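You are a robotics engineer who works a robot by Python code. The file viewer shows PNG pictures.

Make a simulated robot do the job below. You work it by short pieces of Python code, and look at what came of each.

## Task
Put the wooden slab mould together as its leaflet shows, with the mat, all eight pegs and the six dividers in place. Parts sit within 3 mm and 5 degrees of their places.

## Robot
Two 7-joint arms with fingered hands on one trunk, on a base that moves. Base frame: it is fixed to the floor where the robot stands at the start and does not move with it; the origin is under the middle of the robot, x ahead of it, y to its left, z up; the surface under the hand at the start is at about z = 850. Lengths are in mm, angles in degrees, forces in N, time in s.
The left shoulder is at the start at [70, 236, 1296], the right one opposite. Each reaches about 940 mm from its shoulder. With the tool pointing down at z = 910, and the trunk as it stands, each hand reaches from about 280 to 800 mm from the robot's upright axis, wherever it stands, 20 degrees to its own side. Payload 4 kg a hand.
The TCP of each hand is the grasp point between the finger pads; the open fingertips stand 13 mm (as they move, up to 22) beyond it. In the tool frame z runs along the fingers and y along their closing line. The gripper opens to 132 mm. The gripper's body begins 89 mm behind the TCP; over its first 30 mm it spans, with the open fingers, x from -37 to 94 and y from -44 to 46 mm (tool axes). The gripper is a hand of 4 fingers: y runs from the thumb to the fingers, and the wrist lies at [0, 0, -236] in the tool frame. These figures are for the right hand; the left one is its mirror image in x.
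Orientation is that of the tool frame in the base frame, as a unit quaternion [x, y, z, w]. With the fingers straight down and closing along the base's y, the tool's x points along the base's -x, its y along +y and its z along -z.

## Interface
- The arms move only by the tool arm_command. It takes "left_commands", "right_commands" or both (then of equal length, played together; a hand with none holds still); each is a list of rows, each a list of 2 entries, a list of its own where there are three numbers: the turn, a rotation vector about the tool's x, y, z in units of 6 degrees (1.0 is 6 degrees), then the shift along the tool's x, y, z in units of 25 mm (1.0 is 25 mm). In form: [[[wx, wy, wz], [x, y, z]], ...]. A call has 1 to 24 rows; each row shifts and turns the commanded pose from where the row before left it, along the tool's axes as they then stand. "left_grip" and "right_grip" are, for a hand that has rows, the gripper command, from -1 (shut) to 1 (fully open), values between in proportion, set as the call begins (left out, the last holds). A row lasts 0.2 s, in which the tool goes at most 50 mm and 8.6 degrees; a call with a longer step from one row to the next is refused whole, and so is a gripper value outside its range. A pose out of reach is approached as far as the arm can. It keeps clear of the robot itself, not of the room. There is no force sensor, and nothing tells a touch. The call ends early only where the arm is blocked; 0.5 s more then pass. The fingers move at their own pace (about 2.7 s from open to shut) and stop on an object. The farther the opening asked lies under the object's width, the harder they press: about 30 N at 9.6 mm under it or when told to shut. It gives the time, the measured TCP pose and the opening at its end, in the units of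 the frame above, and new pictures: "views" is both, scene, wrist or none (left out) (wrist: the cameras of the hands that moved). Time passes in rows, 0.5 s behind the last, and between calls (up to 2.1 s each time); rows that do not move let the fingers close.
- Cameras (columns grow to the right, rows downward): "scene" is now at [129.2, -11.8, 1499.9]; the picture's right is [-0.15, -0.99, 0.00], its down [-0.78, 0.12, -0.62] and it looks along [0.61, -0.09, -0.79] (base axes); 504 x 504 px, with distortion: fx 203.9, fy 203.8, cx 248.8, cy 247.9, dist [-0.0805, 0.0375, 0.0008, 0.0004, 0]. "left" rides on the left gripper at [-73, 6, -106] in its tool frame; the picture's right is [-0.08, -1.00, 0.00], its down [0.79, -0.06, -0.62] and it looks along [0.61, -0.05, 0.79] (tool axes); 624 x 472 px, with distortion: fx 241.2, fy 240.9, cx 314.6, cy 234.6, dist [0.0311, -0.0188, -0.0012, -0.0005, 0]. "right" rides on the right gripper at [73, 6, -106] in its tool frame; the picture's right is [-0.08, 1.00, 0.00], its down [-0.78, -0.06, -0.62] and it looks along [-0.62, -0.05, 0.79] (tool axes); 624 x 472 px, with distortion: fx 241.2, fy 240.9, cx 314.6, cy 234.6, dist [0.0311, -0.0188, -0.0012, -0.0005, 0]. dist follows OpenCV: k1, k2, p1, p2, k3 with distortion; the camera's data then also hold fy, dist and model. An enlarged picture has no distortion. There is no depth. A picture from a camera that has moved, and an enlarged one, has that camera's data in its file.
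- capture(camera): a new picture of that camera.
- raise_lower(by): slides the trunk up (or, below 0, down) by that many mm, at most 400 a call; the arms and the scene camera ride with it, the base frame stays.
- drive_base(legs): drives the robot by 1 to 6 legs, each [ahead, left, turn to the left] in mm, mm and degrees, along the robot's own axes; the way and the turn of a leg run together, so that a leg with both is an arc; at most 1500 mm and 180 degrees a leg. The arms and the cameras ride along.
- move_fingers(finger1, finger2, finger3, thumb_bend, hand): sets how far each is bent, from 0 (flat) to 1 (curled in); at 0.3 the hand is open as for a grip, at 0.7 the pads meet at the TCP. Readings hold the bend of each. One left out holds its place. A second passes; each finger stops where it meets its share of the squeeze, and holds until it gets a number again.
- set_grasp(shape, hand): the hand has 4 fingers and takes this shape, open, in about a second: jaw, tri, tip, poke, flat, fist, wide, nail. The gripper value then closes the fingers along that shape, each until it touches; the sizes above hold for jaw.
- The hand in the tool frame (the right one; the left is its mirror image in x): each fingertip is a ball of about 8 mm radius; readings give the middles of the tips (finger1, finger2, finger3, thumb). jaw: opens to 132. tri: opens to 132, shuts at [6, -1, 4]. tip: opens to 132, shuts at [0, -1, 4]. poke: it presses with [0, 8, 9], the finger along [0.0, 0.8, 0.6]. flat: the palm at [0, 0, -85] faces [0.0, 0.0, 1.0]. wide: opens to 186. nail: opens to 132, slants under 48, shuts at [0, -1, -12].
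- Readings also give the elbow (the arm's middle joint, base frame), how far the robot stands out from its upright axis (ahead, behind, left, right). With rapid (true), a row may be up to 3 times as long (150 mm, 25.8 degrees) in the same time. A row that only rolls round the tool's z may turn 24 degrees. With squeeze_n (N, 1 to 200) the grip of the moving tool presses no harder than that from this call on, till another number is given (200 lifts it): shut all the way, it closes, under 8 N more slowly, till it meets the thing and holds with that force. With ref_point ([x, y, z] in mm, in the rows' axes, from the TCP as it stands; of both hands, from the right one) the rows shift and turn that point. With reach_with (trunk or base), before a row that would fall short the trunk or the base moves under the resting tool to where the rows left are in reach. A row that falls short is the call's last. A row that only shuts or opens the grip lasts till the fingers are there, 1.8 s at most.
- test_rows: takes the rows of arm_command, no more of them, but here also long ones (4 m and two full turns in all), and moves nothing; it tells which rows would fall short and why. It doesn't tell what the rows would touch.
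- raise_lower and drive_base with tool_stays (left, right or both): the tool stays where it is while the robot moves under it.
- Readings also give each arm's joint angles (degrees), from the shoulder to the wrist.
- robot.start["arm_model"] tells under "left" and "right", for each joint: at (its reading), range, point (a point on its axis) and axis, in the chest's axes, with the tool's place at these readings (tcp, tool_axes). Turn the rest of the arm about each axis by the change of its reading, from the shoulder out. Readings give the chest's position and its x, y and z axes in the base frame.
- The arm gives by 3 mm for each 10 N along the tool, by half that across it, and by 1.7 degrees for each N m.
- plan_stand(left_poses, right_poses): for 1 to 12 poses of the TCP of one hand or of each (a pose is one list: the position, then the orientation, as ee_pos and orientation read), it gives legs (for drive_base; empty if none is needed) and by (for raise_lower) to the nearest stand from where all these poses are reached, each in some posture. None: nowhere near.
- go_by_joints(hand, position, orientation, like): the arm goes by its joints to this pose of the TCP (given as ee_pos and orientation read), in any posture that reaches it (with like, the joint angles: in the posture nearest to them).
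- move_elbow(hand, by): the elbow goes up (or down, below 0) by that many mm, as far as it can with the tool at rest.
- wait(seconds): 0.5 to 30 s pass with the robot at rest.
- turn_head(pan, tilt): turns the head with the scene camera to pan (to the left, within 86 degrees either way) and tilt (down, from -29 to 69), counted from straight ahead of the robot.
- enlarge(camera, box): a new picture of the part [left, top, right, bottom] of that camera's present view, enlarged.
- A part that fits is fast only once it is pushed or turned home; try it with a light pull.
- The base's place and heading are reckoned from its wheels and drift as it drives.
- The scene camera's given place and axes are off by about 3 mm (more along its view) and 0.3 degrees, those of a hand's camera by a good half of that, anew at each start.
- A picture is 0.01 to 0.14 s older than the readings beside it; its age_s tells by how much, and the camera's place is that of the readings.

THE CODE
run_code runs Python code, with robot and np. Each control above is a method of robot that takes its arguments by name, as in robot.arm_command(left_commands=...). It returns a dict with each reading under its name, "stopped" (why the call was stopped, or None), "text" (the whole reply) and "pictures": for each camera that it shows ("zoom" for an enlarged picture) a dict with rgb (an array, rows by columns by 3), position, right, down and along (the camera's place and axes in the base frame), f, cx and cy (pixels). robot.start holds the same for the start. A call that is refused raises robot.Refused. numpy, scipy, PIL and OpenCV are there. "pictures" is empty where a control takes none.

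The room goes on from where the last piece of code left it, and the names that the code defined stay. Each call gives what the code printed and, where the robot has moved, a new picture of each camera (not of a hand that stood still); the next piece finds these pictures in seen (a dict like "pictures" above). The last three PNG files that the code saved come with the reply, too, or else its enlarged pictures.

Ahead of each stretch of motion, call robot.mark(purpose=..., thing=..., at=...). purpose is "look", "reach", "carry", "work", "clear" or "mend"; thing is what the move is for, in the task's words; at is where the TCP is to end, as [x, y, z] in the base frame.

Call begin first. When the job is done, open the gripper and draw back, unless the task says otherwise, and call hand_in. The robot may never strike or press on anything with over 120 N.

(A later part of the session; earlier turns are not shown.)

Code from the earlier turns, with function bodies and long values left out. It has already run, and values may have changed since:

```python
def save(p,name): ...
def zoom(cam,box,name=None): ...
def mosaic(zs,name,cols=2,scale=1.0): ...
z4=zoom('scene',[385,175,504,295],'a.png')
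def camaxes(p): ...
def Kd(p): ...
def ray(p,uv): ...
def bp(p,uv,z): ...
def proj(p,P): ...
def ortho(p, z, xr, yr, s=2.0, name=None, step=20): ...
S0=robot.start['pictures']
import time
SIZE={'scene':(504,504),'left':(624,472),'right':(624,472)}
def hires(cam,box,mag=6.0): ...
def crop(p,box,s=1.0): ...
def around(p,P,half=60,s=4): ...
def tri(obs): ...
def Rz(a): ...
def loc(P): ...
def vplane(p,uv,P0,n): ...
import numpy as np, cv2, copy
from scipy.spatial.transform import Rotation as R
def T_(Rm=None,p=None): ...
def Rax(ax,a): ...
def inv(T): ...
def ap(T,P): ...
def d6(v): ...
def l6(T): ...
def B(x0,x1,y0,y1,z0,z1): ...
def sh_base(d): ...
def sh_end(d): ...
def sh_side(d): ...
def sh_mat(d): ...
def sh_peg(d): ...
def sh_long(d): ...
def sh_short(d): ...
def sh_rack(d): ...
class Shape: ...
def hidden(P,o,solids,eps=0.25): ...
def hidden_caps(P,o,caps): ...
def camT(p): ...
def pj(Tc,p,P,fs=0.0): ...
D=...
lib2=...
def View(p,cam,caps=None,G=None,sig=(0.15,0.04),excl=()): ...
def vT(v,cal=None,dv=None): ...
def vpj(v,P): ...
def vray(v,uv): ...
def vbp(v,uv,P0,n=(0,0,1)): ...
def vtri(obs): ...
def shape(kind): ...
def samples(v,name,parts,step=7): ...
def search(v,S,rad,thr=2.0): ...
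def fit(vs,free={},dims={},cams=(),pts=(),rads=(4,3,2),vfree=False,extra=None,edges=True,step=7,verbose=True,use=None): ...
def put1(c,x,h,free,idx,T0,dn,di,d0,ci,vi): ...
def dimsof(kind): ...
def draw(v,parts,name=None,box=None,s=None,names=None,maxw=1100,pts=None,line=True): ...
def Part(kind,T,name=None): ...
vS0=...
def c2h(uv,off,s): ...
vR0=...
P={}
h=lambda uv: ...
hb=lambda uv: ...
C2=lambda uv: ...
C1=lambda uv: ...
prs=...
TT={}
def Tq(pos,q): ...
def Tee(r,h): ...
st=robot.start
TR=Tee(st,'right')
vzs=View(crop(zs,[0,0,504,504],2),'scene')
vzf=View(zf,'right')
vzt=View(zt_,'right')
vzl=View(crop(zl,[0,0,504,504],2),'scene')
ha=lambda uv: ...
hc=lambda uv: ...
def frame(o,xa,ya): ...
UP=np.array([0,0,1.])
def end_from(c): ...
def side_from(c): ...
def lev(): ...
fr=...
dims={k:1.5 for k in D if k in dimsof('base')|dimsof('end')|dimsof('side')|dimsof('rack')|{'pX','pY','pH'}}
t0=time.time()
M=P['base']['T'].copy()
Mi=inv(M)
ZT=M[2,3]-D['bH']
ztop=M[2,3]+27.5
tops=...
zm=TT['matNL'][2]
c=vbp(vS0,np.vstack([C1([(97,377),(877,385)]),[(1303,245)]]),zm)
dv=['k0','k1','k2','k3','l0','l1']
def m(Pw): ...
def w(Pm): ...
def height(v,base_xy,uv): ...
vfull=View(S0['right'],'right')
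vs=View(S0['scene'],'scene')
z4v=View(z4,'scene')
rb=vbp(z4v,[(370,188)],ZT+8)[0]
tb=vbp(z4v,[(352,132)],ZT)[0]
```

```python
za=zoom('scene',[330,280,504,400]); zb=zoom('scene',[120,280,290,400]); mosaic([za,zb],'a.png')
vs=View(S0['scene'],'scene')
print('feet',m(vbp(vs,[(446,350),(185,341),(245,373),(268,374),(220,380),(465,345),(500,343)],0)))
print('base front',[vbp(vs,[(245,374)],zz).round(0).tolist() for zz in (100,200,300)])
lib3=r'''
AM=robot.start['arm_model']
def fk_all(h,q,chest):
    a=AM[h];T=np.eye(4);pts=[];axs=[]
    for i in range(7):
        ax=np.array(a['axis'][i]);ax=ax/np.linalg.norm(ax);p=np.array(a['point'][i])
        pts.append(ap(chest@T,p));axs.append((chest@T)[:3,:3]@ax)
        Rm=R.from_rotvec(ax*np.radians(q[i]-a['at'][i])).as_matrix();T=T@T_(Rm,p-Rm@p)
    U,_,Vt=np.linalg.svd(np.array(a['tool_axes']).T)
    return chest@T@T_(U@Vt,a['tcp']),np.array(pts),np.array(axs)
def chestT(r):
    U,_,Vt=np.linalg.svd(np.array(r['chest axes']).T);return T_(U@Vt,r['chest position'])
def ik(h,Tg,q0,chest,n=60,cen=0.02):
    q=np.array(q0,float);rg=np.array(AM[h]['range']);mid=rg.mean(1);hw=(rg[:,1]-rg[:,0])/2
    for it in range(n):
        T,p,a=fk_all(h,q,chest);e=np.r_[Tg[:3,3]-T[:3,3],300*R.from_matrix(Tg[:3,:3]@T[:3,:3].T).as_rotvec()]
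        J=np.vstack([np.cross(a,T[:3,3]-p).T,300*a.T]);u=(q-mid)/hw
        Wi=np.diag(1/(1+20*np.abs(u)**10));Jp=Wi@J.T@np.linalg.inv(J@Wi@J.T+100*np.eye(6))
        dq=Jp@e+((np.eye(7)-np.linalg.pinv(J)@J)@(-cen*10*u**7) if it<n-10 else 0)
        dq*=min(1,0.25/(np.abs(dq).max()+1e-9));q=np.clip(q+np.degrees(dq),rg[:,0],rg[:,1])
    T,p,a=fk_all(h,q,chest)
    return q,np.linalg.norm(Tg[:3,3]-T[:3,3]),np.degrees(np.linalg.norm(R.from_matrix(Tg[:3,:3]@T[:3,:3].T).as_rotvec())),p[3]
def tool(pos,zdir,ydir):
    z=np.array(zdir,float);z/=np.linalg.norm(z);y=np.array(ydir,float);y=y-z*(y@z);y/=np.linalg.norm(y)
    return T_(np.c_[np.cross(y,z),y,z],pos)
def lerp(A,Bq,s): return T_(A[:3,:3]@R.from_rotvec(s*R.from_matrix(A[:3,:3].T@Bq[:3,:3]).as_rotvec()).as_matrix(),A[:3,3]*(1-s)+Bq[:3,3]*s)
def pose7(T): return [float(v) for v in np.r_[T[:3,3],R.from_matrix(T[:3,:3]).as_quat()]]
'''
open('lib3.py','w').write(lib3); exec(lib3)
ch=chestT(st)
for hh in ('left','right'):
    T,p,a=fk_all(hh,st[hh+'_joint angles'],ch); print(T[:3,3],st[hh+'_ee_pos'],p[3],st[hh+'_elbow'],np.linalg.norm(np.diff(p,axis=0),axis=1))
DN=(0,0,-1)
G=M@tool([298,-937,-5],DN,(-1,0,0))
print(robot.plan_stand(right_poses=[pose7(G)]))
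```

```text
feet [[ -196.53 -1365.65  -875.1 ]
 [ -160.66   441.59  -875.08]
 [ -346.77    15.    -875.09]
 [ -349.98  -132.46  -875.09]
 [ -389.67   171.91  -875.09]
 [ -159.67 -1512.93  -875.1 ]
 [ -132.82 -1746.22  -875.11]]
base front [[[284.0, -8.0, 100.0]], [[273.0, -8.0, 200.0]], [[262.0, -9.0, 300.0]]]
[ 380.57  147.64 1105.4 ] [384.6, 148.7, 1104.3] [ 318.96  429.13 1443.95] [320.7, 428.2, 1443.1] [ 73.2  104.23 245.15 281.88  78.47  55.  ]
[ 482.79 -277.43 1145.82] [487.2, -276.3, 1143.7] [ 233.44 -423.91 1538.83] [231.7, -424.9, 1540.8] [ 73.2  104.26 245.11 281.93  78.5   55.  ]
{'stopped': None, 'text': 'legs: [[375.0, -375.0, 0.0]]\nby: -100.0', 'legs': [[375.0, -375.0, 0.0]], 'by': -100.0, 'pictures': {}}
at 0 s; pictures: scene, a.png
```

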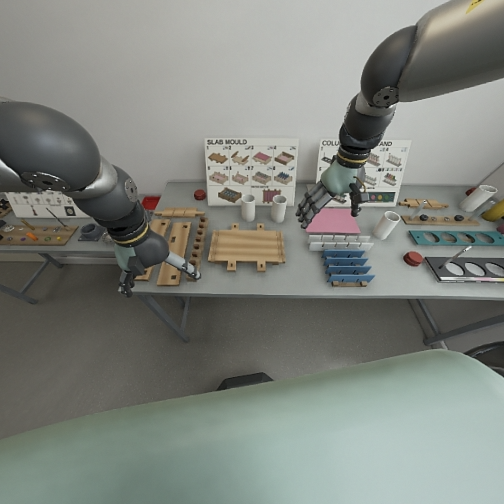

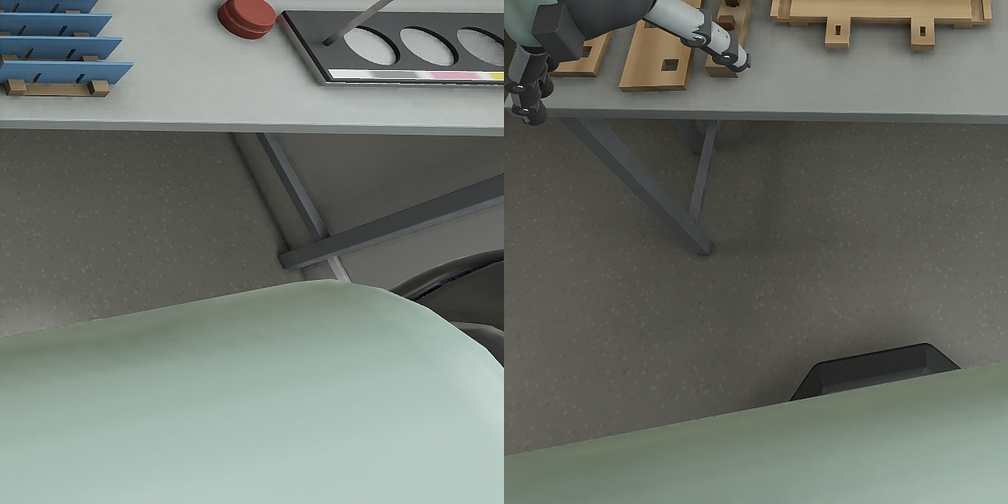

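```python
def rows_between(Ts):
    out=[]
    for A,Bq in zip(Ts[:-1],Ts[1:]):
        d=l6(inv(A)@Bq); out.append([[float(v) for v in d[3:]/6],[float(v) for v in d[:3]/25]])
    return out
for tgt in [tool([700,-330,900],DN,(-1,0,0)),tool([600,-330,950],DN,(0,1,0))]:
    Ts=[lerp(TR,tgt,s) for s in np.linspace(0,1,13)]
    r=robot.test_rows(right_commands=rows_between(Ts)); print({k:v for k,v in r.items() if k not in('pictures',)})
def chest_at(x,y,hd,z=1294.8): 
    T=M@T_(Rz(hd),[x,y,0]); T[2,3]=z; return T@T_(None,[4,0,0])
qn=[80,40,-60,80,-30,0,0]
s2=2**-.5
keys=[('right','pickR',tool([298,-937,-5],DN,(-1,0,0)),(-450,-620,10)),
('right','giveR',tool([-95,0,200],(0,1,-1),(0,1,1)),None),('left','takeL',tool([-30,10,210],(0,-1,-1),(0,1,-1)),None),
('left','placeL',tool([20,128,50],DN,(0,1,0)),None),('left','pickL',tool([205,369,-5],DN,(-1,0,0)),None),
('right','mat',tool([163,-370,-15],DN,(-1,0,0)),None),('right','mat2',tool([163,-370,-15],DN,(1,0,0)),None),('right','matP',tool([0,0,5],DN,(-1,0,0)),None),
('left','side2',tool([-35,397,-5],DN,(0,-1,0)),None),('right','sideFar',tool([130,-50,50],DN,(-1,0,0)),None),('right','sideNear',tool([-130,-40,50],DN,(-1,0,0)),None),
('left','peg',tool([-135,197,20],DN,(0,-1,0)),None),('left','pegNear',tool([-100,-128,60],(.35,0,-1),(0,-1,0)),None),('left','pegFar',tool([100,-128,60],(-.35,0,-1),(0,-1,0)),None),('right','k0',tool([-152,-370,30],DN,(-1,0,0)),None),('right','kP',tool([0,73,55],DN,(0,1,0)),None)]
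for cz in (1294.8,1220):
  print('chest z',cz)
  for hh,nm,T,stn in keys:
    chs=chest_at(*(stn or (-490,0,0)),cz); best=None
    for j7 in (-120,0,120):
        q,ep,er,el=ik(hh,M@T,qn[:6]+[j7],chs,80)
        if best is None or ep+er*5<best[1]+best[2]*5-.1: best=(q,ep,er,el)
    print(hh,nm,best[0].round(0),round(best[1],1),round(best[2],1),m(best[3]).round(0))
```

```text
{'stopped': None, 'text': 'right hand would fall short: row 8, 9, 10, 11, 12 (row 8: joint 1, 2 at its end (1 is at the shoulder); short by 15.0 mm and 4.0 degrees; another posture of the arm reaches the last pose; with reach_with the robot looks for a place from which the rows are in reach)\nright fingertips at the last pose, as now bent (base frame): [[625.0, -353.0, 897.0], [624.0, -330.0, 897.0], [624.0, -307.0, 897.0], [773.0, -330.0, 899.0]]', 'right hand would fall short': 'row 8, 9, 10, 11, 12 (row 8: joint 1, 2 at its end (1 is at the shoulder); short by 15.0 mm and 4.0 degrees; another posture of the arm reaches the last pose; with reach_with the robot looks for a place from which the rows are in reach)', 'right fingertips at the last pose, as now bent (base frame)': [[625.0, -353.0, 897.0], [624.0, -330.0, 897.0], [624.0, -307.0, 897.0], [773.0, -330.0, 899.0]]}
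{'stopped': None, 'text': 'every row is in reach\nright fingertips at the last pose, as now bent (base frame): [[575.0, -257.0, 948.0], [598.0, -257.0, 948.0], [621.0, -257.0, 948.0], [598.0, -406.0, 949.0]]', 'every row is in reach': '', 'right fingertips at the last pose, as now bent (base frame)': [[575.0, -257.0, 948.0], [598.0, -257.0, 948.0], [621.0, -257.0, 948.0], [598.0, -406.0, 949.0]]}
chest z 1294.8
right pickR [  85.   20. -142.   21.  -58.   46.  -62.] 0.0 0.0 [   2. -882.  367.]
right giveR [ 76.  51. -72. 132. -57.   6.  82.] 0.0 0.0 [-183. -487.  371.]
left takeL [  85.   49.  -81.  120.  -53.   14. -104.] 0.0 0.0 [-171.  479.  403.]
left placeL [ 101.   26. -116.  101.  -67.    6. -106.] 0.0 0.0 [-99. 363. 468.]
left pickL [  85.   15. -135.   23.  -63.   40.  -71.] 0.0 0.0 [-82. 305. 370.]
right mat [  85.   31. -111.   46.  -70.   13.  -72.] 0.0 0.0 [-109. -388.  384.]
right mat2 [  84.   31. -109.   46.  -71.   11.  107.] 0.0 0.0 [-109. -389.  381.]
right matP [  94.    7. -114.   91.  -66.    3.   -7.] 0.0 0.0 [ -72. -250.  430.]
left side2 [  87.   67. -107.  104.  -71.   -6.   36.] 0.0 0.0 [-257.  543.  402.]
right sideFar [  96.    5. -117.   63.  -69.   17.  -30.] 0.0 0.0 [ -72. -236.  446.]
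right sideNear [ 103.   14. -115.  124.  -65.   -1.   17.] 0.0 0.0 [ -82. -291.  484.]
left peg [  95.   45. -117.  133.  -70.  -12.   85.] 0.0 0.0 [-153.  460.  432.]
left pegNear [ 104.  -18. -112.  104.  -72.  -10.  121.] 0.0 0.0 [-106.  101.  488.]
left pegFar [  72.  -23.    3.    8.  -14. -100.  -47.] 79.5 6.5 [-105.  102.  352.]
right k0 [  87.   81. -103.  131.  -78.  -11.  -41.] 0.0 0.0 [-335. -573.  408.]
right kP [ 100.   -4. -114.   84.  -67.   13.   88.] 0.0 0.0 [ -79. -183.  469.]
chest z 1220
right pickR [  93.   23. -135.   26.  -70.   41.  -71.] 0.0 0.0 [   4. -894.  342.]
right giveR [ 89.  51. -73. 133. -57.  15.  91.] 0.0 0.0 [-179. -487.  353.]
left takeL [ 96.  49. -81. 120. -54.  21. -97.] 0.0 0.0 [-172.  479.  378.]
left placeL [ 112.   26. -118.  105.  -68.   15. -103.] 0.0 0.0 [-115.  363.  455.]
left pickL [  93.   19. -128.   29.  -73.   33.  -76.] 0.0 0.0 [-83. 325. 347.]
right mat [  96.   33. -118.   55.  -73.   18.  -67.] 0.0 0.0 [-114. -402.  365.]
right mat2 [  96.   33. -117.   55.  -73.   17.  113.] 0.0 0.0 [-115. -403.  363.]
right matP [ 105.    8. -115.   96.  -66.   12.   -2.] 0.0 0.0 [ -81. -253.  424.]
left side2 [ 105.   68. -117.  109.  -77.    1.   40.] 0.0 0.0 [-265.  547.  374.]
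right sideFar [ 107.    5. -120.   68.  -70.   26.  -27.] 0.0 0.0 [ -82. -237.  431.]
right sideNear [ 115.   15. -112.  128.  -64.   10.   21.] 0.0 0.0 [-105. -299.  480.]
left peg [ 111.   45. -118.  139.  -71.    1.   90.] 0.0 0.0 [-167.  462.  426.]
left pegNear [ 118.  -16. -107.  109.  -68.    2.  124.] 0.0 0.0 [-130.  109.  491.]
left pegFar [ 103.  -23. -147.   29.  -17.   87.  106.] 63.2 16.4 [-109.   84.  390.]
right k0 [ 123.   81. -126.  136.  -84.    1.  -36.] 1.5 0.3 [-344. -575.  372.]
right kP [ 111.   -3. -114.   88.  -66.   22.   92.] 0.0 0.0 [ -94. -186.  459.]
at 0 s; pictures: scene
```

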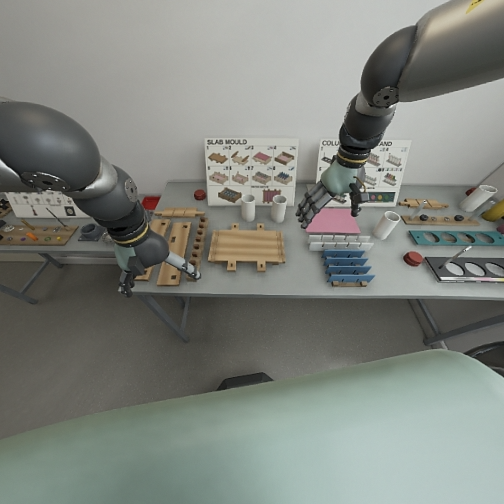

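```python
lib4=r'''
def upd(r,reseed=()):
    global S
    S=dict(S);S.update({k:v for k,v in r.items() if k not in('pictures','text')})
    LOG.append({k:v for k,v in S.items() if k not in ('pictures','arm_model')})
    for h in reseed: CMD[h]=Tee(S,h)
    if r.get('stopped'): print('STOPPED:',r['stopped'])
    return r
def ee(h): return Tee(S,h)
def show(h,ref=None):
    T=ee(h);a=l6(Mi@T);s='%s M-pos %s w %.1f q %s elbow %s'%(h,a[:3].round(1),S[h+'_gripper_width'],np.round(S[h+'_joint angles']).astype(int).tolist(),m(S[h+'_elbow']).round(0))
    if ref is not None: s+=' | off (M axes) %s'%err(T,ref).round(2)
    print(s)
def err(T,ref): return np.r_[(T[:3,3]-ref[:3,3])@M[:3,:3],np.degrees(R.from_matrix(T[:3,:3]@ref[:3,:3].T).as_rotvec())@M[:3,:3]]
def mark(purpose,thing,T): robot.mark(purpose=purpose,thing=thing,at=[round(float(v),1) for v in (T[:3,3] if np.ndim(T)==2 else T)])
def sh(T,d): 
    Q=T.copy();Q[:3,3]+=M[:3,:3]@np.array(d,float);return Q
def up(T,d): return sh(T,(0,0,d))
def along(T,d): return T@T_(None,d)
def dist(A,Bq,v,wm): return max(np.linalg.norm(A[:3,3]-Bq[:3,3])/v,np.degrees(np.linalg.norm(R.from_matrix(A[:3,:3].T@Bq[:3,:3]).as_rotvec()))/wm)
def path(Ts,v=42,wm=7.6,blend=30,n=None,v0=.35,v1=.25,acc=.3):
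    """poses for rows through the way points Ts (first = start), corners rounded, eased at both ends"""
    dense=[Ts[0]];K=len(Ts)
    bl=list(blend) if np.ndim(blend) else [blend]*(K-2)
    fr=lambda i,j:min(.5,bl[i-1]/max(dist(Ts[i],Ts[j],1,.2),1e-6))
    for i in range(1,K):
        e=Ts[i] if i==K-1 else lerp(Ts[i],Ts[i-1],fr(i,i-1));a=dense[-1]
        dense+=[lerp(a,e,s) for s in np.linspace(0,1,21)[1:]]
        if i<K-1:
            f=lerp(Ts[i],Ts[i+1],fr(i,i+1))
            dense+=[lerp(lerp(e,Ts[i],s),lerp(Ts[i],f,s),s) for s in np.linspace(0,1,13)[1:]]
    c=np.r_[0,np.cumsum([dist(a,b,v,wm) for a,b in zip(dense[:-1],dense[1:])])];L=c[-1]
    def prof(N): k=np.arange(N);return np.minimum(1,np.minimum(v0+acc*k,v1+acc*k[::-1]))
    N=1
    while prof(N).sum()<L-1e-9: N+=1
    if n is not None: N=max(N,n)
    s=np.cumsum(prof(N));s=s/s[-1]*L;out=[]
    for x in s:
        i=min(max(np.searchsorted(c,x),1),len(c)-1);out.append(lerp(dense[i-1],dense[i],np.clip((x-c[i-1])/max(c[i]-c[i-1],1e-9),0,1)))
    out[-1]=Ts[-1].copy();return out
def gval(wd,mx=132.): return float(np.clip(2*wd/mx-1,-1,1))
def test(left=None,right=None):
    kw={h+'_commands':rows_between([CMD[h]]+p) for h,p in (('left',left),('right',right)) if p is not None}
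    n=max(len(v) for v in kw.values())
    for k in kw: kw[k]=kw[k]+[[[0.,0,0],[0.,0,0]]]*(n-len(kw[k]))
    if n>24:
        idx=np.unique(np.round(np.linspace(0,n-1,24)).astype(int))
        kw={h+'_commands':rows_between([CMD[h]]+[p[min(i,len(p)-1)] for i in idx]) for h,p in (('left',left),('right',right)) if p is not None}
    r=robot.test_rows(**kw);t=[l for l in r['text'].split('\n') if 'fingertips' not in l];ok='every row is in reach' in r['text'] and 'fall short' not in r['text']
    if not ok: print('TEST',n,'rows:',t)
    return ok
def go(left=None,right=None,lg=None,rg=None,sq=None,free=True,check=True,**kw):
    ps={h:list(p) for h,p in (('left',left),('right',right)) if p is not None};n=max(len(p) for p in ps.values())
    for h in ps: ps[h]+=[ps[h][-1]]*(n-len(ps[h]))
    if check and not test(**ps): raise RuntimeError('out of reach')
    nch=(n+23)//24;cuts=np.round(np.linspace(0,n,nch+1)).astype(int)
    for a,b in zip(cuts[:-1],cuts[1:]):
        k=dict(kw)
        for h in ps: k[h+'_commands']=rows_between([CMD[h]]+ps[h][a:b])
        if a==0:
            if lg is not None: k['left_grip']=lg
            if rg is not None: k['right_grip']=rg
            if sq is not None: k['squeeze_n']=sq
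        r=upd(robot.arm_command(**k))
        for h in ps: CMD[h]=ps[h][b-1].copy()
        if r['stopped'] or 'short' in r['text']:
            print(r['text'][:600])
            for h in ps: show(h,CMD[h]);CMD[h]=ee(h)
            raise RuntimeError('stopped')
    for h in ps:
        show(h,CMD[h])
        if free is True or (free and h in free): CMD[h]=ee(h)
    return r
'''
open('lib4.py','w').write(lib4)
S={k:v for k,v in robot.start.items() if k not in('pictures','text')}; LOG=[]; CMD={}
exec(lib4); CMD={h_:ee(h_) for h_ in('left','right')}
VIEWS=[(vS0,copy.deepcopy(P)),(vR0,None)]; VIEWS[1]=(vR0,VIEWS[0][1])
tgt=w([-450,-620,0]); print(tgt)
mark('reach','end wall',w([298,-937,-5]))
r=upd(robot.drive_base(legs=[[round(tgt[0]),round(tgt[1]),0]]),('left','right')); print(r['text'])
```

```text
[  88.89 -615.69  875.1 ]
t: 3.7
left_ee_pos: [471.3, -488.0, 1105.3]
left_orientation: [0.002, 1.0, 0.0, -0.001]
left_gripper_width: 131.6
left_shape: jaw
left_bend: [0.3, 0.3, 0.3, 0.3]
left_fingertips: [[-23.2, 73.9, 5.2], [0.6, 74.3, 5.2], [23.5, 74.6, 5.0], [-0.6, -76.0, 4.5]]
left_joint angles: [121.9, 38.7, -100.5, 133.1, -80.0, 24.7, -85.6]
left_elbow: [412.0, -209.1, 1443.5]
right_ee_pos: [572.0, -912.3, 1146.6]
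right_orientation: [0.002, 1.0, 0.0, 0.0]
right_gripper_width: 131.9
right_shape: jaw
right_bend: [0.3, 0.3, 0.3, 0.3]
right_fingertips: [[22.4, 74.2, 5.4], [-0.7, 73.8, 5.3], [-22.5, 74.9, 5.3], [-0.6, -74.2, 3.4]]
right_joint angles: [-28.7, 144.5, 32.8, 113.7, -59.6, 37.0, 63.6]
right_elbow: [317.9, -1058.0, 1539.8]
trunk travel left (down, up): [-775.0, 165.0]
robot x, y, heading: [88.5, -632.7, -0.5]
stands out: [540.0, 288.0, 500.0, 504.0]
chest position: [92.1, -632.0, 1295.9]
chest axes: [[1.0, -0.005, -0.0031], [0.005, 1.0, -0.0007], [0.0031, 0.0007, 1.0]]
head pan, tilt: [-8.7, 51.6]
at 4 s; pictures: scene, right, left
```

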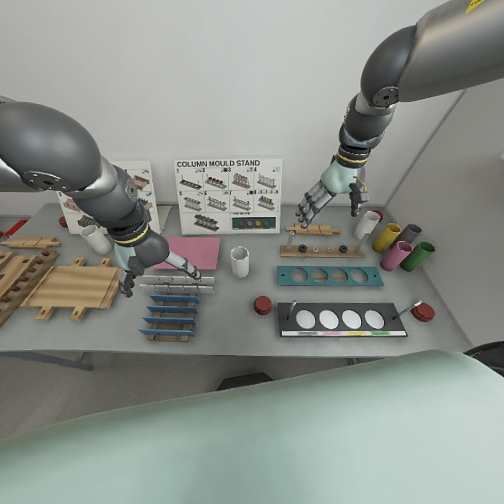

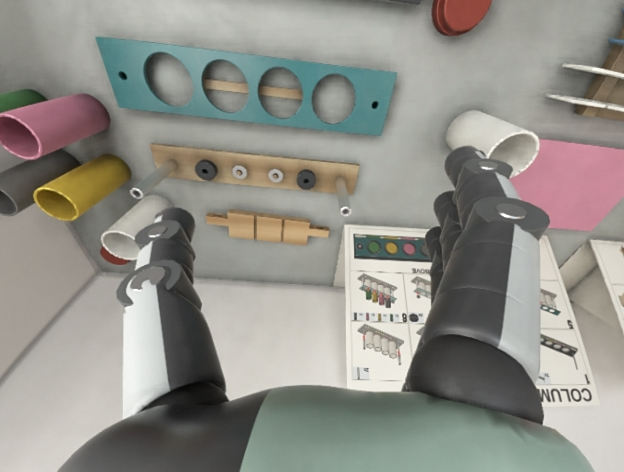

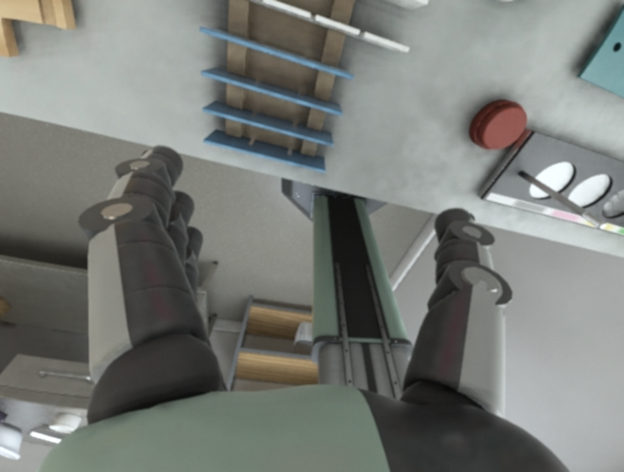

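```python
lib2=lib2.replace("return v['T']@d6(dv)@d6(cal[:6])","return v['fr']['T']@v['T']@d6(dv)@d6(cal[:6])").replace("dv=np.zeros(6),sig=sig)","dv=np.zeros(6),sig=sig,fr=FR)")
lib2=lib2.replace("                    if v['cam'] in ci:","                    if id(v['fr']) in idx: cols+=list(range(idx[id(v['fr'])][0],idx[id(v['fr'])][0]+6))\n                    if v['cam'] in ci:")
lib2=lib2.replace("{k:(round(D[k],2),round(sd[di[k]],2)) for k in dn}","' '.join('%s %.2f(%.2f)'%(k,D[k],sd[di[k]]) for k in dn)")
exec(lib2); open('lib2.py','w').write(lib2)
FR0=dict(T=np.eye(4),kind='frame',name='frame0')
for v in (vS0,vR0,vzs,vzf,vzt,vzl,vs,vfull,z4v): v['fr']=FR0
FR=dict(T=np.eye(4),kind='frame',name='frame1')
lib5=r'''
def ee(h): return FR['T']@Tee(S,h)
def mark(purpose,thing,T): robot.mark(purpose=purpose,thing=thing,at=[round(float(v),1) for v in ap(inv(FR['T']),T[:3,3] if np.ndim(T)==2 else T)])
def upd(r,reseed=()):
    global S
    S=dict(S);S.update({k:v for k,v in r.items() if k not in('pictures','text')})
    LOG.append({k:v for k,v in S.items() if k not in ('pictures','arm_model')})
    for h in reseed: CMD[h]=ee(h)
    if r.get('stopped'): print('STOPPED:',r['stopped'])
    return r
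def finger_pts(tip):
    """tip in tool frame (y>0 side); returns MCP, PIP, DIP, tip in (y,z)"""
    y,z=tip;f=(74-y)/66.
    a3=np.radians(15+FK3*f);dip=np.array([y-22*np.sin(a3),z-22*np.cos(a3)]);mcp=np.array([30,-97.])
    d=dip-mcp;L=np.linalg.norm(d);a=np.arctan2(d[0],d[1]);l1,l2=55.5,34.
    b=np.arccos(np.clip((l1*l1+L*L-l2*l2)/(2*l1*L),-1,1));b=max(b,np.radians(3.8+4*f))
    return mcp,mcp+l1*np.array([np.sin(a+b),np.cos(a+b)]),dip,np.array([y,z])
FK3=globals().get('FK3',-60)
def hand_spheres(h,tips):
    out=[];sx=1 if h=='right' else -1
    for i,t in enumerate(tips):
        s=-1 if i==3 else 1;J=finger_pts((s*t[1],t[2]))
        for a,b,r0,r1,n in ((J[0],J[1],11.5,10.5,6),(J[1],J[2],10.5,9.5,5),(J[2],J[3],9.5,8.2,5)):
            for u in np.linspace(0,1,n): p=a+(b-a)*u;out.append([t[0],s*p[0],p[1],r0+(r1-r0)*u])
    for x in (-17,17):
        for y in (-24,0,24): out+=[[x,y,-108,23],[x*.9,y*.8,-130,25]]
    out+=[[0,0,z,40] for z in (-150,-175,-200,-236)]+[[0,0,-250,50]]
    out+=[[sx*80,6,-117,17],[sx*60,4,-122,12],[-sx*45,0,-128,17]]
    return np.array(out,float)
def tips_at(wd,shape='jaw'):
    y=wd/2+8;z=np.interp(y,TZ[0],TZ[1]);t=[[23,y,z],[0,y,z],[-23,y,z],[0,-y-1,z-1]]
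    return t
TZ=globals().get('TZ',([8,25,41,57,74,101],[5,11.5,13.5,11.5,5,-13]))
def caps(pad=2.5):
    o=[]
    for h in ('left','right'):
        s=hand_spheres(h,S[h+'_fingertips']);T=ee(h);o.append(np.c_[ap(T,s[:,:3]),s[:,3]+pad])
        q,p,a=fk_all(h,S[h+'_joint angles'],FR['T']@chestT(S))
        for A,Bq,r in ((p[2],p[3],65),(p[3],p[4],58),(p[4],p[5],52)): o.append(np.array([np.r_[A+(Bq-A)*u,r] for u in np.linspace(0,1,8)]))
    return np.vstack(o)
def capsfor(cam):
    c=caps()
    if cam!='scene':
        o=ap(ee(cam),[73 if cam=='right' else -73,6,-106]);c=c[np.linalg.norm(c[:,:3]-o,axis=1)>c[:,3]+8]
    return c
RAW={}
def look(cam,Pts,pad=6,mag=6.):
    """sharp stitched view of the region that holds the world points Pts"""
    p=robot.capture(camera=cam)['pictures'][cam];v=View(p,cam);RAW[cam]=v
    uv,z=pj(vT(v),p,np.atleast_2d(Pts));W,H=SIZE[cam];uv=uv[z>10]
    uv=uv[(uv[:,0]>-30)&(uv[:,0]<W+30)&(uv[:,1]>-30)&(uv[:,1]<H+30)]
    if not len(uv): print(cam,'does not see it');return None
    box=[uv[:,0].min()-pad,uv[:,1].min()-pad,uv[:,0].max()+pad,uv[:,1].max()+pad]
    return View(hires(cam,box,mag),cam,capsfor(cam))
def ppts(*qs):
    o=[]
    for q in qs:
        q=P[q] if isinstance(q,str) else q;A,Bq=shape(q['kind']).ends();o+=[ap(q['T'],A+(Bq-A)*u) for u in (0,.25,.5,.75,1)]
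    return np.vstack(o)
'''
open('lib5.py','w').write(lib5); exec(lib5)
v1s=look('scene',ppts('endR','mat','k0','base','rack')); v1r=look('right',ppts('endR','mat','l0','l1','k3'),pad=10); v1l=look('left',ppts('k0','k1','k2','k3','l0','base'),mag=4)
draw(v1s,P,'a.png',maxw=1600); draw(v1r,P,'b.png',maxw=1400); draw(v1l,P,'c.png',maxw=1200);
```

```text
a.png box -18 25 scale 0.778
b.png box 36 58 scale 0.546
c.png box -18 -18 scale 0.702
at 4 s; pictures: a.png, b.png, c.png
```

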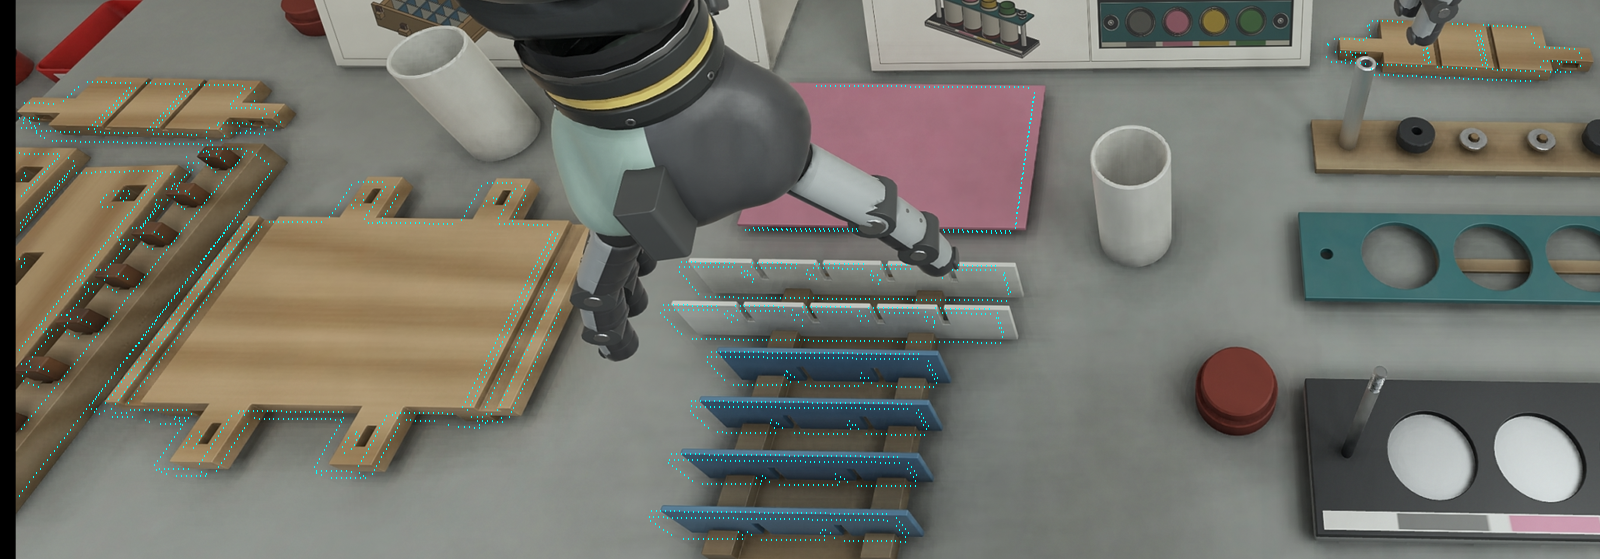

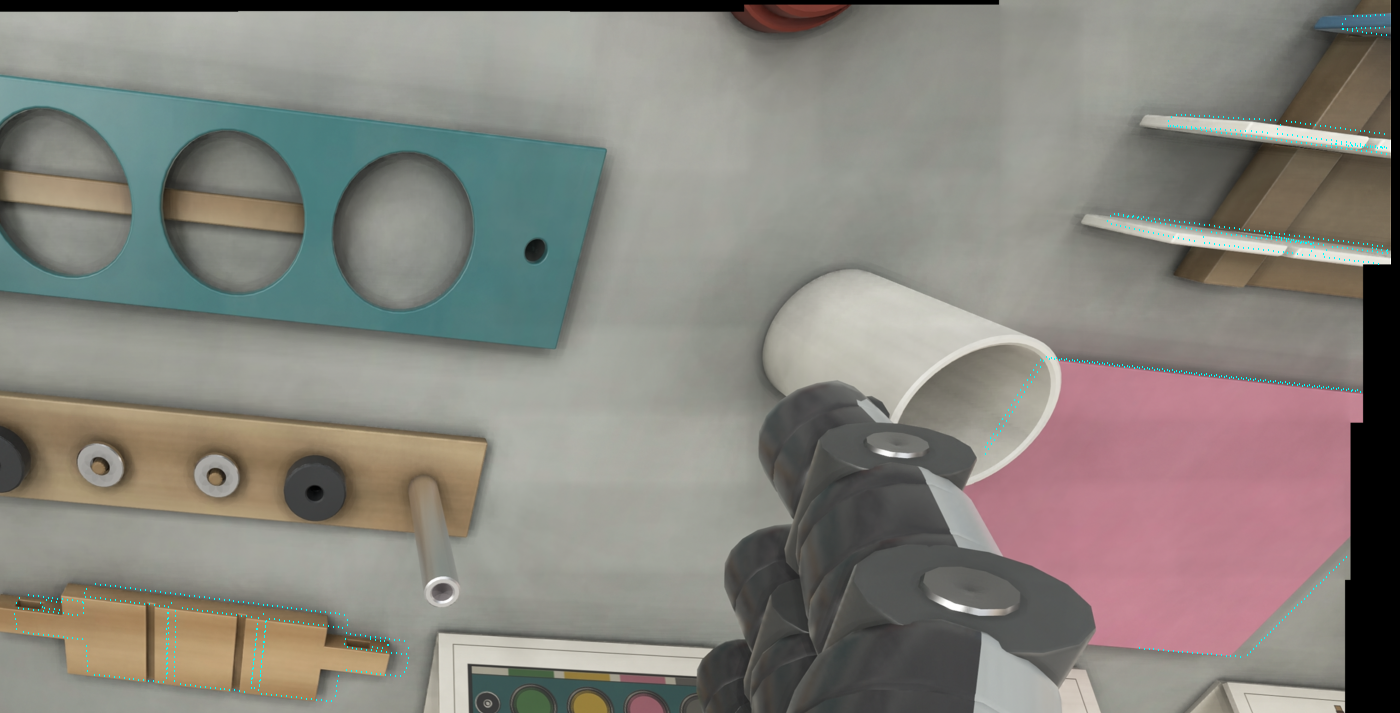

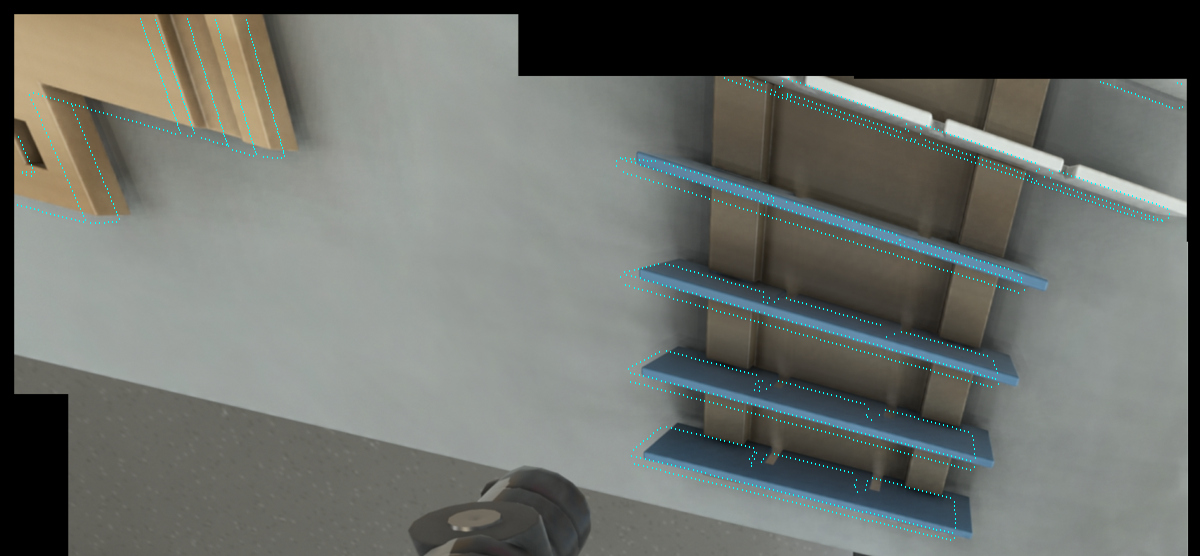

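```python
lib6=r'''
def coarse(vs,moves,names=None,blur=2.,step=9):
    """moves: candidate world transforms applied to the named parts' edges; returns the best"""
    data=[]
    for v,parts in vs:
        SS=[q for q in (samples(v,nm,parts,step) for nm in (names or parts) if nm in parts) if q]
        if not SS: continue
        im=cv2.GaussianBlur(v['im'].astype('float32'),(0,0),blur)
        data.append((v,np.vstack([q['P'] for q in SS]),np.vstack([q['n'] for q in SS]),cv2.Sobel(im,cv2.CV_32F,1,0)/8,cv2.Sobel(im,cv2.CV_32F,0,1)/8))
    sc=[]
    for G in moves:
        s=0
        for v,Pw,nn,gx,gy in data:
            uv=np.round(vpj(v,ap(G,Pw))).astype(int);H,W=v['ok'].shape;a=np.clip(uv[:,0],0,W-1);b=np.clip(uv[:,1],0,H-1)
            s+=(np.sqrt(np.linalg.norm(gx[b,a]*nn[:,:1]+gy[b,a]*nn[:,1:],axis=1))*v['ok'][b,a]).sum()
        sc.append(s)
    return moves[int(np.argmax(sc))]
def grid(T,*ax):
    import itertools
    return [T@d6(np.array(g,float))@inv(T) for g in itertools.product(*[np.atleast_1d(a) for a in ax])]
def reloc(vs,c,r=16,names=None):
    for st_,rr,an,bl in ((2,r,np.arange(-1.2,1.3,.3),4.),(.7,2.1,np.arange(-.3,.31,.1),2.)):
        a=np.arange(-rr,rr+.01,st_);G=coarse(vs,grid(T_(None,c),a,a,0,0,0,an),names,bl,18);FR['T']=inv(G)@FR['T']
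    print('frame',l6(FR['T']))
'''
open('lib6.py','w').write(lib6); exec(lib6)
t0=time.time(); reloc([(v1s,P)],w([0,-350,0]),names=['base','mat','endR']+dv); print(time.time()-t0)
E0=[vS0,vR0]; E1=[v1s,v1r,v1l]
fit([(v,P) for v in E1],[(FR,[3,3,.5,.03,.03,.3])],cams=('left',),rads=(6,4))
def allfree():
    return [(P['base'],[5,5,5,.01,.01,1]),(P['rack'],[5,5,5,.01,.01,1])]+[(P[k],[5,5,5,2,.01,.01]) for k in ('side1','side2')]+[(P[k],[5,5,5,.01,2,.01]) for k in ('endL','endR')]+[(P['peg%d'%i],[3,3,3,.3,.3,2]) for i in range(8)]+[(P[k],[3,3,3,.1,2,1]) for k in dv]+[(P['mat'],[3,3,4,.02,.02,1])]
dims={k:1. for k in D if k not in('psx','psy','psl')}
fit([(v,P) for v in E0+E1],allfree()+[(FR,[3,3,.5,.03,.03,.3])],dims,('scene','right','left'),rads=(5,3,2),vfree=True,extra=lev); print(time.time()-t0)
print([v['dv'].round(2) for v in E0+E1])
```

```text
frame [-2.83  7.27  0.    0.    0.    0.2 ]
2.496849298477173
edges 4894 median |r| 0.46 px
  frame1 moved [ 0.25  0.35 -0.81  0.01 -0.01  0.03] sd [0.17 0.05 0.14 0.   0.01 0.  ]
  left [ 2.15  1.24  2.01  0.16 -0.21  0.  ] -0.0014 sd [0.21 0.23 0.24 0.05 0.03 0.02]
edges 11827 median |r| 0.26 px
  base moved [ 0.22  0.26  0.02 -0.   -0.    0.01] sd [0.65 0.64 0.69 0.01 0.01 0.08]
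  rack moved [ 0.49  0.47 -0.24 -0.    0.   -0.08] sd [0.74 0.72 0.7  0.01 0.01 0.09]
  side1 moved [-0.17 -0.32 -0.61 -0.03  0.    0.  ] sd [0.7  0.82 0.8  0.09 0.01 0.01]
  side2 moved [-0.17 -0.34 -0.73 -0.06 -0.   -0.  ] sd [0.7  0.93 0.9  0.09 0.01 0.01]
  endL moved [-0.51 -0.22 -0.34  0.   -0.    0.  ] sd [0.89 0.7  0.92 0.01 0.09 0.01]
  endR moved [ 1.05 -0.22 -0.69  0.    0.1  -0.  ] sd [1.36 0.7  1.38 0.01 0.08 0.01]
  peg0 moved [-0.13 -2.65  2.74  0.22 -0.04 -0.21] sd [0.76 1.92 1.72 0.28 0.22 0.35]
  peg1 moved [ 0.26  0.45 -0.16  0.13  0.08  0.08] sd [0.73 0.83 0.78 0.27 0.27 0.43]
  peg2 moved [ 0.27  0.49 -0.21  0.17  0.11  0.05] sd [0.73 0.76 0.73 0.27 0.27 0.44]
  peg3 moved [ 0.11  0.31 -0.03  0.13  0.14 -0.88] sd [0.74 0.77 0.73 0.27 0.27 0.55]
  peg4 moved [-0.1   0.3   0.33 -0.    0.02 -1.13] sd [0.76 0.79 0.76 0.29 0.29 1.02]
  peg5 moved [-0.22  0.3   0.43  0.01  0.   -1.42] sd [0.78 0.8  0.78 0.3  0.3  1.06]
  peg6 moved [-0.17  0.26  0.36  0.   -0.   -1.59] sd [0.8  0.81 0.78 0.3  0.3  1.09]
  peg7 moved [-0.27  0.29  0.48 -0.01 -0.   -1.71] sd [0.82 0.83 0.77 0.3  0.3  1.14]
  k0 moved [ 0.38 -0.06 -0.24 -0.01 -0.02 -0.03] sd [0.79 0.75 0.69 0.07 0.07 0.08]
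  k1 moved [ 0.37 -0.03 -0.15  0.   -0.06 -0.01] sd [0.78 0.75 0.69 0.07 0.08 0.08]
  k2 moved [ 0.25  0.13  0.1   0.   -0.11 -0.01] sd [0.78 0.75 0.69 0.07 0.09 0.08]
  k3 moved [ 0.19  0.19  0.27 -0.01 -0.11 -0.03] sd [0.78 0.75 0.69 0.07 0.09 0.08]
  l0 moved [ 0.48  0.03 -0.23  0.06  0.21  0.07] sd [0.78 0.75 0.69 0.05 0.08 0.08]
  l1 moved [ 0.15  0.27  0.21 -0.08 -0.35 -0.05] sd [0.78 0.76 0.69 0.05 0.09 0.08]
  mat moved [-0.89  0.37  1.05  0.    0.   -0.01] sd [0.83 0.81 0.71 0.02 0.02 0.09]
  frame1 moved [-0.17  0.03  0.1   0.02 -0.02  0.02] sd [1.02 0.96 0.35 0.02 0.02 0.03]
  bW 78.71(0.10) bL 145.57(0.19) bT 14.04(0.06) btx 119.59(0.16) bty 54.86(0.07) btw 14.81(0.04) bf0 98.25(0.20) bf1 121.39(0.23) bH 26.61(0.13) gi 119.80(0.16) go 135.91(0.18) gd 6.10(0.12) m0 92.68(0.14) m1 107.37(0.15) mw 3.49(0.04) eT 14.41(0.09) eW 78.75(0.12) eH 58.76(0.12) etx 119.65(0.18) et0 26.99(0.11) et1 44.67(0.11) es 26.96(0.06) esw 2.57(0.05) esd 4.12(0.19) em0 92.61(0.20) em1 107.34(0.21) emw 4.01(0.10) sT 14.06(0.09) sL 157.12(0.21) sH 79.83(0.16) sby 55.00(0.10) sbw 15.85(0.06) sb0 11.47(0.13) sb1 27.49(0.13) sey 127.98(0.19) sew 8.31(0.08) se0 47.39(0.19) se1 66.65(0.17) mX 78.23(0.14) mY 119.16(0.17) mT 2.48(0.20) pX 5.73(0.03) pY 9.06(0.05) pH 16.32(0.19) dT 3.72(0.02) dH 48.09(0.12) lL 122.94(0.16) lp 48.80(0.07) lw 2.83(0.03) ld 23.05(0.15) kL 77.77(0.10) kp 26.89(0.05) kw 2.92(0.03) kd 23.05(0.15) rL 154.53(0.23) rW 17.51(0.07) rH 28.06(0.13)
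  scene [ 0.51 -0.71 -0.06  0.37 -0.04  0.3 ] -0.0002 sd [0.88 0.77 1.31 0.04 0.06 0.07]
  right [ 0.59 -1.33  1.9   0.09  0.09 -0.15] 0.0009 sd [0.7  0.7  0.86 0.04 0.06 0.06]
  left [0.77 0.01 1.02 0.05 0.01 0.11] 0.0004 sd [0.79 0.84 0.83 0.07 0.07 0.07]
16.28081727027893
[array([-0.03,  0.01,  0.12, -0.01, -0.02,  0.01]), array([-0.03, -0.01, -0.11,  0.02, -0.01, -0.04]), array([ 0.03, -0.01, -0.12,  0.02,  0.02, -0.  ]), array([ 0.03,  0.  ,  0.12, -0.02,  0.01,  0.03]), array([0.01, 0.  , 0.  , 0.  , 0.  , 0.01])]
at 4 s; pictures: none, as the robot has not moved
```

```python
M=P['base']['T'].copy(); Mi=inv(M); ZT=M[2,3]-D['bH']
P['peg0']['T']=P['peg1']['T']@T_(None,[-38,0,0])
lib7=r'''
CYL={'tubeA':(185,-1,31,85),'tubeB':(182,-135,31,85),'tubeC':(83,-580,31,85),'tubeD':(291,-1108,31,85),'rod1':(187,-770,6,83),'rod2':(185,-1048,6,83),'rod3':(-100,-770,6,90)}
M0=globals().get('M0',M.copy())
def obst():
    o={'table':(M0,np.array([[-203,470,-1400,455,-60,ZT-M0[2,3]]])),'wall':(M0,np.array([[470,600,-2000,2000,-900,2000.]])),'divrack':(M0,np.array([[-172,48,-432,-308,-27,-4.]])),'strip':(M0,np.array([[150,210,-1085,-735,-27,0.]]))}
    a=np.degrees(np.arctan2(425-275,265))
    o['leaf1']=(M0@T_(Rax('y',a),[270,0,-26.5]),np.array([[-2,8,-226,200,0,306.]]));o['leaf2']=(M0@T_(Rax('y',a),[278,0,-26.5]),np.array([[-2,8,-748,-320,0,306.]]))
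    return o
def sdbox(T,bx,X):
    p=ap(inv(T),X)[:,None,:];c=(bx[:,0::2]+bx[:,1::2])/2;e=(bx[:,1::2]-bx[:,0::2])/2;q=np.abs(p-c)-e
    return (np.linalg.norm(np.maximum(q,0),axis=2)+np.minimum(q.max(2),0)).min(1)
def gaps(X,r,skip=()):
    o={}
    for k,(T,bx) in obst().items(): o[k]=(sdbox(T,bx,X)-r).min()
    for k,q in P.items():
        if k not in skip: o[k]=(sdbox(q['T'],shape(q['kind']).boxes,X)-r).min()
    Xm=ap(inv(M0),X)
    for k,(x,y,rr,top) in CYL.items():
        a=np.hypot(Xm[:,0]-x,Xm[:,1]-y)-rr;b=Xm[:,2]-top;o[k]=(np.hypot(np.maximum(a,0),np.maximum(b,0))+np.minimum(np.maximum(a,b),0)-r).min()
    return o
def dense_pts(kind,stp=6):
    A,Bq=shape(kind).ends();return np.vstack([a+(b-a)*np.linspace(0,1,int(np.linalg.norm(b-a)/stp)+2)[:,None] for a,b in zip(A,Bq)])
def clear(h,Ts,tips=None,held=None,skip=(),lim=15,other=None,sub=2):
    """least gaps of the hand (and the held part) to everything along the poses"""
    s=hand_spheres(h,S[h+'_fingertips'] if tips is None else tips);best={}
    Ts=list(Ts);Ts=[lerp(a,b,u) for a,b in zip(Ts[:-1],Ts[1:]) for u in np.arange(sub)/sub]+[Ts[-1]]
    if held: hp=ap(GR[held][1],dense_pts(P[held]['kind']));skip=tuple(skip)+(held,)
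    for i,T in enumerate(Ts):
        X=ap(T,s[:,:3]);g={'hand-'+k:v for k,v in gaps(X,s[:,3],skip).items()}
        if held: g.update({'part-'+k:v for k,v in gaps(ap(T,hp),0,skip).items()})
        if other is not None:
            g['hand-other']=(np.linalg.norm(X[:,None]-other[None,:,:3],axis=2)-s[:,3:4]-other[None,:,3]).min()
            if held: g['part-other']=(np.linalg.norm(ap(T,hp)[:,None]-other[None,:,:3],axis=2)-other[None,:,3]).min()
        for k,v in g.items():
            if v<best.get(k,(1e9,))[0]: best[k]=(v,i/sub)
    print(h,'gaps:',', '.join('%s %.1f@%.0f'%(k,v,i) for k,(v,i) in sorted(best.items(),key=lambda kv:kv[1][0]) if v<lim) or 'all > %d'%lim,'of',(len(Ts)-1)//sub)
    return best
def hs_world(h,T=None,tips=None):
    s=hand_spheres(h,S[h+'_fingertips'] if tips is None else tips);return np.c_[ap(ee(h) if T is None else T,s[:,:3]),s[:,3]]
GR=globals().get('GR',{})
def hold(h,name): GR[name]=(h,inv(ee(h))@P[name]['T'])
def ride():
    for k,(h,T) in GR.items(): P[k]['T']=ee(h)@T
'''
open('lib7.py','w').write(lib7); exec(lib7)
Gp=P['endR']['T']@tool([45,-D['eT']/2+23,D['eH']/2],(0,-1,0),(0,0,1)); print(l6(Mi@Gp))
chs=FR['T']@chestT(S); q0=np.array(S['right_joint angles'])
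for pre in (sh(Gp,(-120,0,230)),sh(Gp,(-60,0,180)),sh(Gp,(0,0,120))):
    q1,ep,er,el=ik('right',pre,[80,50,-100,70,-60,0,-60],chs,80); print(q1.round(0),ep,er,m(el))
    Ts=[fk_all('right',q0+(q1-q0)*u,chs)[0] for u in np.linspace(0,1,11)]
    print(np.array([m(T[:3,3]) for T in Ts]).round(0).tolist()); clear('right',Ts,lim=100)
print(ik('right',Gp,q1,chs,80))
```

```text
[ 298.53 -932.93   -3.65 -124.24  130.24    0.  ]
[ 128.   46. -132.   83.  -80.   26.  -48.] 5.569494857771083e-13 6.344014180437814e-14 [  -87.94 -1043.85   560.73]
[[73.0, -818.0, 271.0], [93.0, -934.0, 310.0], [82.0, -1023.0, 309.0], [66.0, -1068.0, 273.0], [61.0, -1066.0, 220.0], [69.0, -1025.0, 171.0], [84.0, -966.0, 139.0], [101.0, -912.0, 128.0], [120.0, -883.0, 134.0], [147.0, -889.0, 163.0], [179.0, -933.0, 226.0]]
right gaps: hand-rod2 59.9@6, hand-strip 84.6@7 of 10
[ 114.   39. -128.   64.  -78.   27.  -56.] 6.53081161378626e-13 4.359759304658213e-14 [ -42.1  -998.87  520.27]
[[73.0, -818.0, 271.0], [103.0, -937.0, 308.0], [98.0, -1033.0, 303.0], [84.0, -1088.0, 259.0], [78.0, -1093.0, 194.0], [86.0, -1055.0, 131.0], [103.0, -995.0, 86.0], [124.0, -937.0, 65.0], [151.0, -902.0, 68.0], [190.0, -900.0, 101.0], [239.0, -933.0, 176.0]]
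right gaps: hand-strip 19.2@7, hand-rod2 25.0@6, hand-table 45.8@7, hand-endR 68.7@8, hand-rod1 99.1@9 of 10
[  99.   22. -136.   29.  -74.   41.  -68.] 4.547473508864641e-13 5.235332066259321e-14 [   2.87 -902.76  447.99]
[[73.0, -818.0, 271.0], [112.0, -947.0, 301.0], [109.0, -1058.0, 282.0], [89.0, -1121.0, 214.0], [74.0, -1126.0, 122.0], [72.0, -1082.0, 35.0], [81.0, -1016.0, -28.0], [102.0, -957.0, -58.0], [143.0, -925.0, -53.0], [212.0, -922.0, -1.0], [299.0, -933.0, 116.0]]
right gaps: hand-table -26.8@6, hand-strip -22.6@8, hand-rod2 -13.1@8, hand-endR -11.5@9, hand-tubeD 59.0@8, hand-wall 89.1@10, hand-rod1 98.9@9 of 10
(array([  85.24,   19.18, -141.02,   21.72,  -58.88,   44.99,  -59.5 ]), np.float64(8.583168022676943e-13), np.float64(2.379438193928018e-14), array([ 488.53, -955.61, 1243.47]))
at 4 s; pictures: none, as the robot has not moved
```

```python
pre=sh(Gp,(-120,0,235)); p7=pose7(inv(FR['T'])@pre)
mark('reach','end wall',Gp)
r=upd(robot.go_by_joints(hand='right',position=p7[:3],orientation=p7[3:],like=[105,50,-110,80,-65,15,-55]),('right','left')); print(r['text']); show('right',pre)
pp=path([CMD['right'],sh(Gp,(0,0,70))]); print(len(pp),test(right=pp)); clear('right',pp,lim=80)
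pp=path([CMD['right'],sh(Gp,(0,0,70)),Gp]); print(len(pp),test(right=pp)); clear('right',pp,tips_at(84),lim=80);
```

```text
STOPPED: stopped (right hand): the arm was blocked; the commanded pose is now the measured one
t: 7.7
left_ee_pos: [472.1, -490.0, 1103.3]
left_orientation: [0.002, 1.0, 0.001, -0.001]
left_gripper_width: 131.6
left_shape: jaw
left_bend: [0.3, 0.3, 0.3, 0.3]
left_fingertips: [[-23.2, 73.9, 5.2], [0.6, 74.3, 5.2], [23.5, 74.6, 5.0], [-0.6, -76.0, 4.5]]
left_joint angles: [121.9, 38.7, -100.5, 133.0, -80.1, 24.7, -85.8]
left_elbow: [412.0, -209.1, 1443.5]
right_ee_pos: [529.3, -1120.3, 1082.7]
right_orientation: [-0.028, 0.959, 0.228, 0.168]
right_gripper_width: 131.9
right_shape: jaw
right_bend: [0.3, 0.3, 0.3, 0.3]
right_fingertips: [[22.4, 74.2, 5.4], [-0.7, 73.8, 5.3], [-22.5, 74.9, 5.3], [-0.6, -74.2, 3.4]]
right_joint angles: [57.1, 99.3, -51.6, 103.5, -70.6, 30.2, 9.7]
right_elbow: [139.8, -1216.0, 1331.2]
trunk travel left (down, up): [-775.0, 165.0]
robot x, y, heading: [88.6, -632.8, -0.5]
stands out: [484.0, 288.0, 498.0, 646.0]
chest position: [90.5, -635.4, 1295.3]
chest axes: [[1.0, -0.0048, -0.0024], [0.0048, 1.0, 0.0012], [0.0024, -0.0012, 1.0]]
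head pan, tilt: [-8.7, 51.6]
stopped (right hand): the arm was blocked; the commanded pose is now the measured one
right M-pos [   70.9 -1031.    206.7] w 131.9 q [57, 99, -52, 104, -71, 30, 10] elbow [ -296. -1203.   456.] | off (M axes) [-107.59  -98.09  -24.69   34.44    7.56  -71.54]
13 True
right gaps: hand-rod2 45.8@4, hand-strip 54.2@12, hand-tubeD 65.0@6, hand-endR 77.5@12, hand-table 79.4@12 of 12
15 True
right gaps: hand-table 2.4@14, hand-endR 12.4@14, hand-strip 25.9@14, hand-rod2 43.2@4, hand-tubeD 53.4@14 of 14
at 8 s; pictures: scene, right
```

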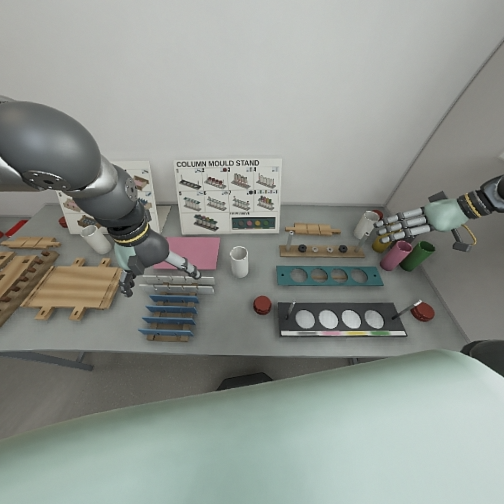

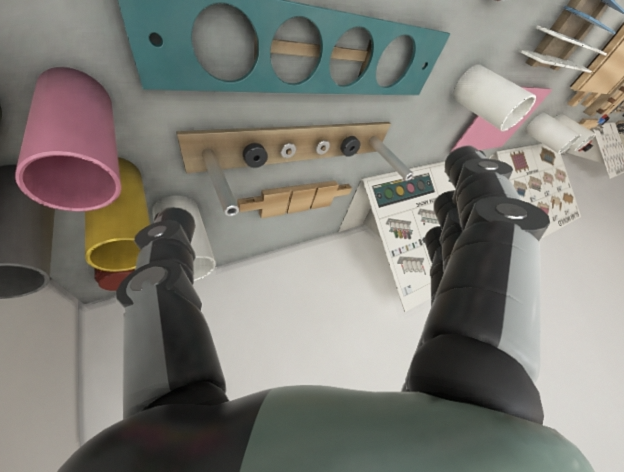

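```python
vs1=View(seen['scene'],'scene')
print('table right edge',m(vbp(vs1,[(386,206),(440,288),(470,340)],ZT)))
za=zoom('scene',[350,150,504,360],'a.png'); va=View(za,'scene')
T,pj_,ax=fk_all('right',S['right_joint angles'],FR['T']@chestT(S)); print(m(pj_))
print('robot',m(ap(FR['T'],[88.6,-632.8,0])))
zb=zoom('scene',[360,195,450,285],'b.png')
```

```text
table right edge [[  479.63 -1298.44   -26.66]
 [   21.72 -1309.87   -26.66]
 [ -152.85 -1294.52   -26.65]]
[[ -354.18  -780.19   419.37]
 [ -341.48  -852.28   419.26]
 [ -337.67  -956.08   428.21]
 [ -297.48 -1196.67   452.3 ]
 [  -20.78 -1149.12   478.04]
 [   12.02 -1147.98   406.73]
 [   24.48 -1120.79   360.57]]
robot [-449.06 -629.19 -876.04]
at 8 s; pictures: a.png, b.png
```

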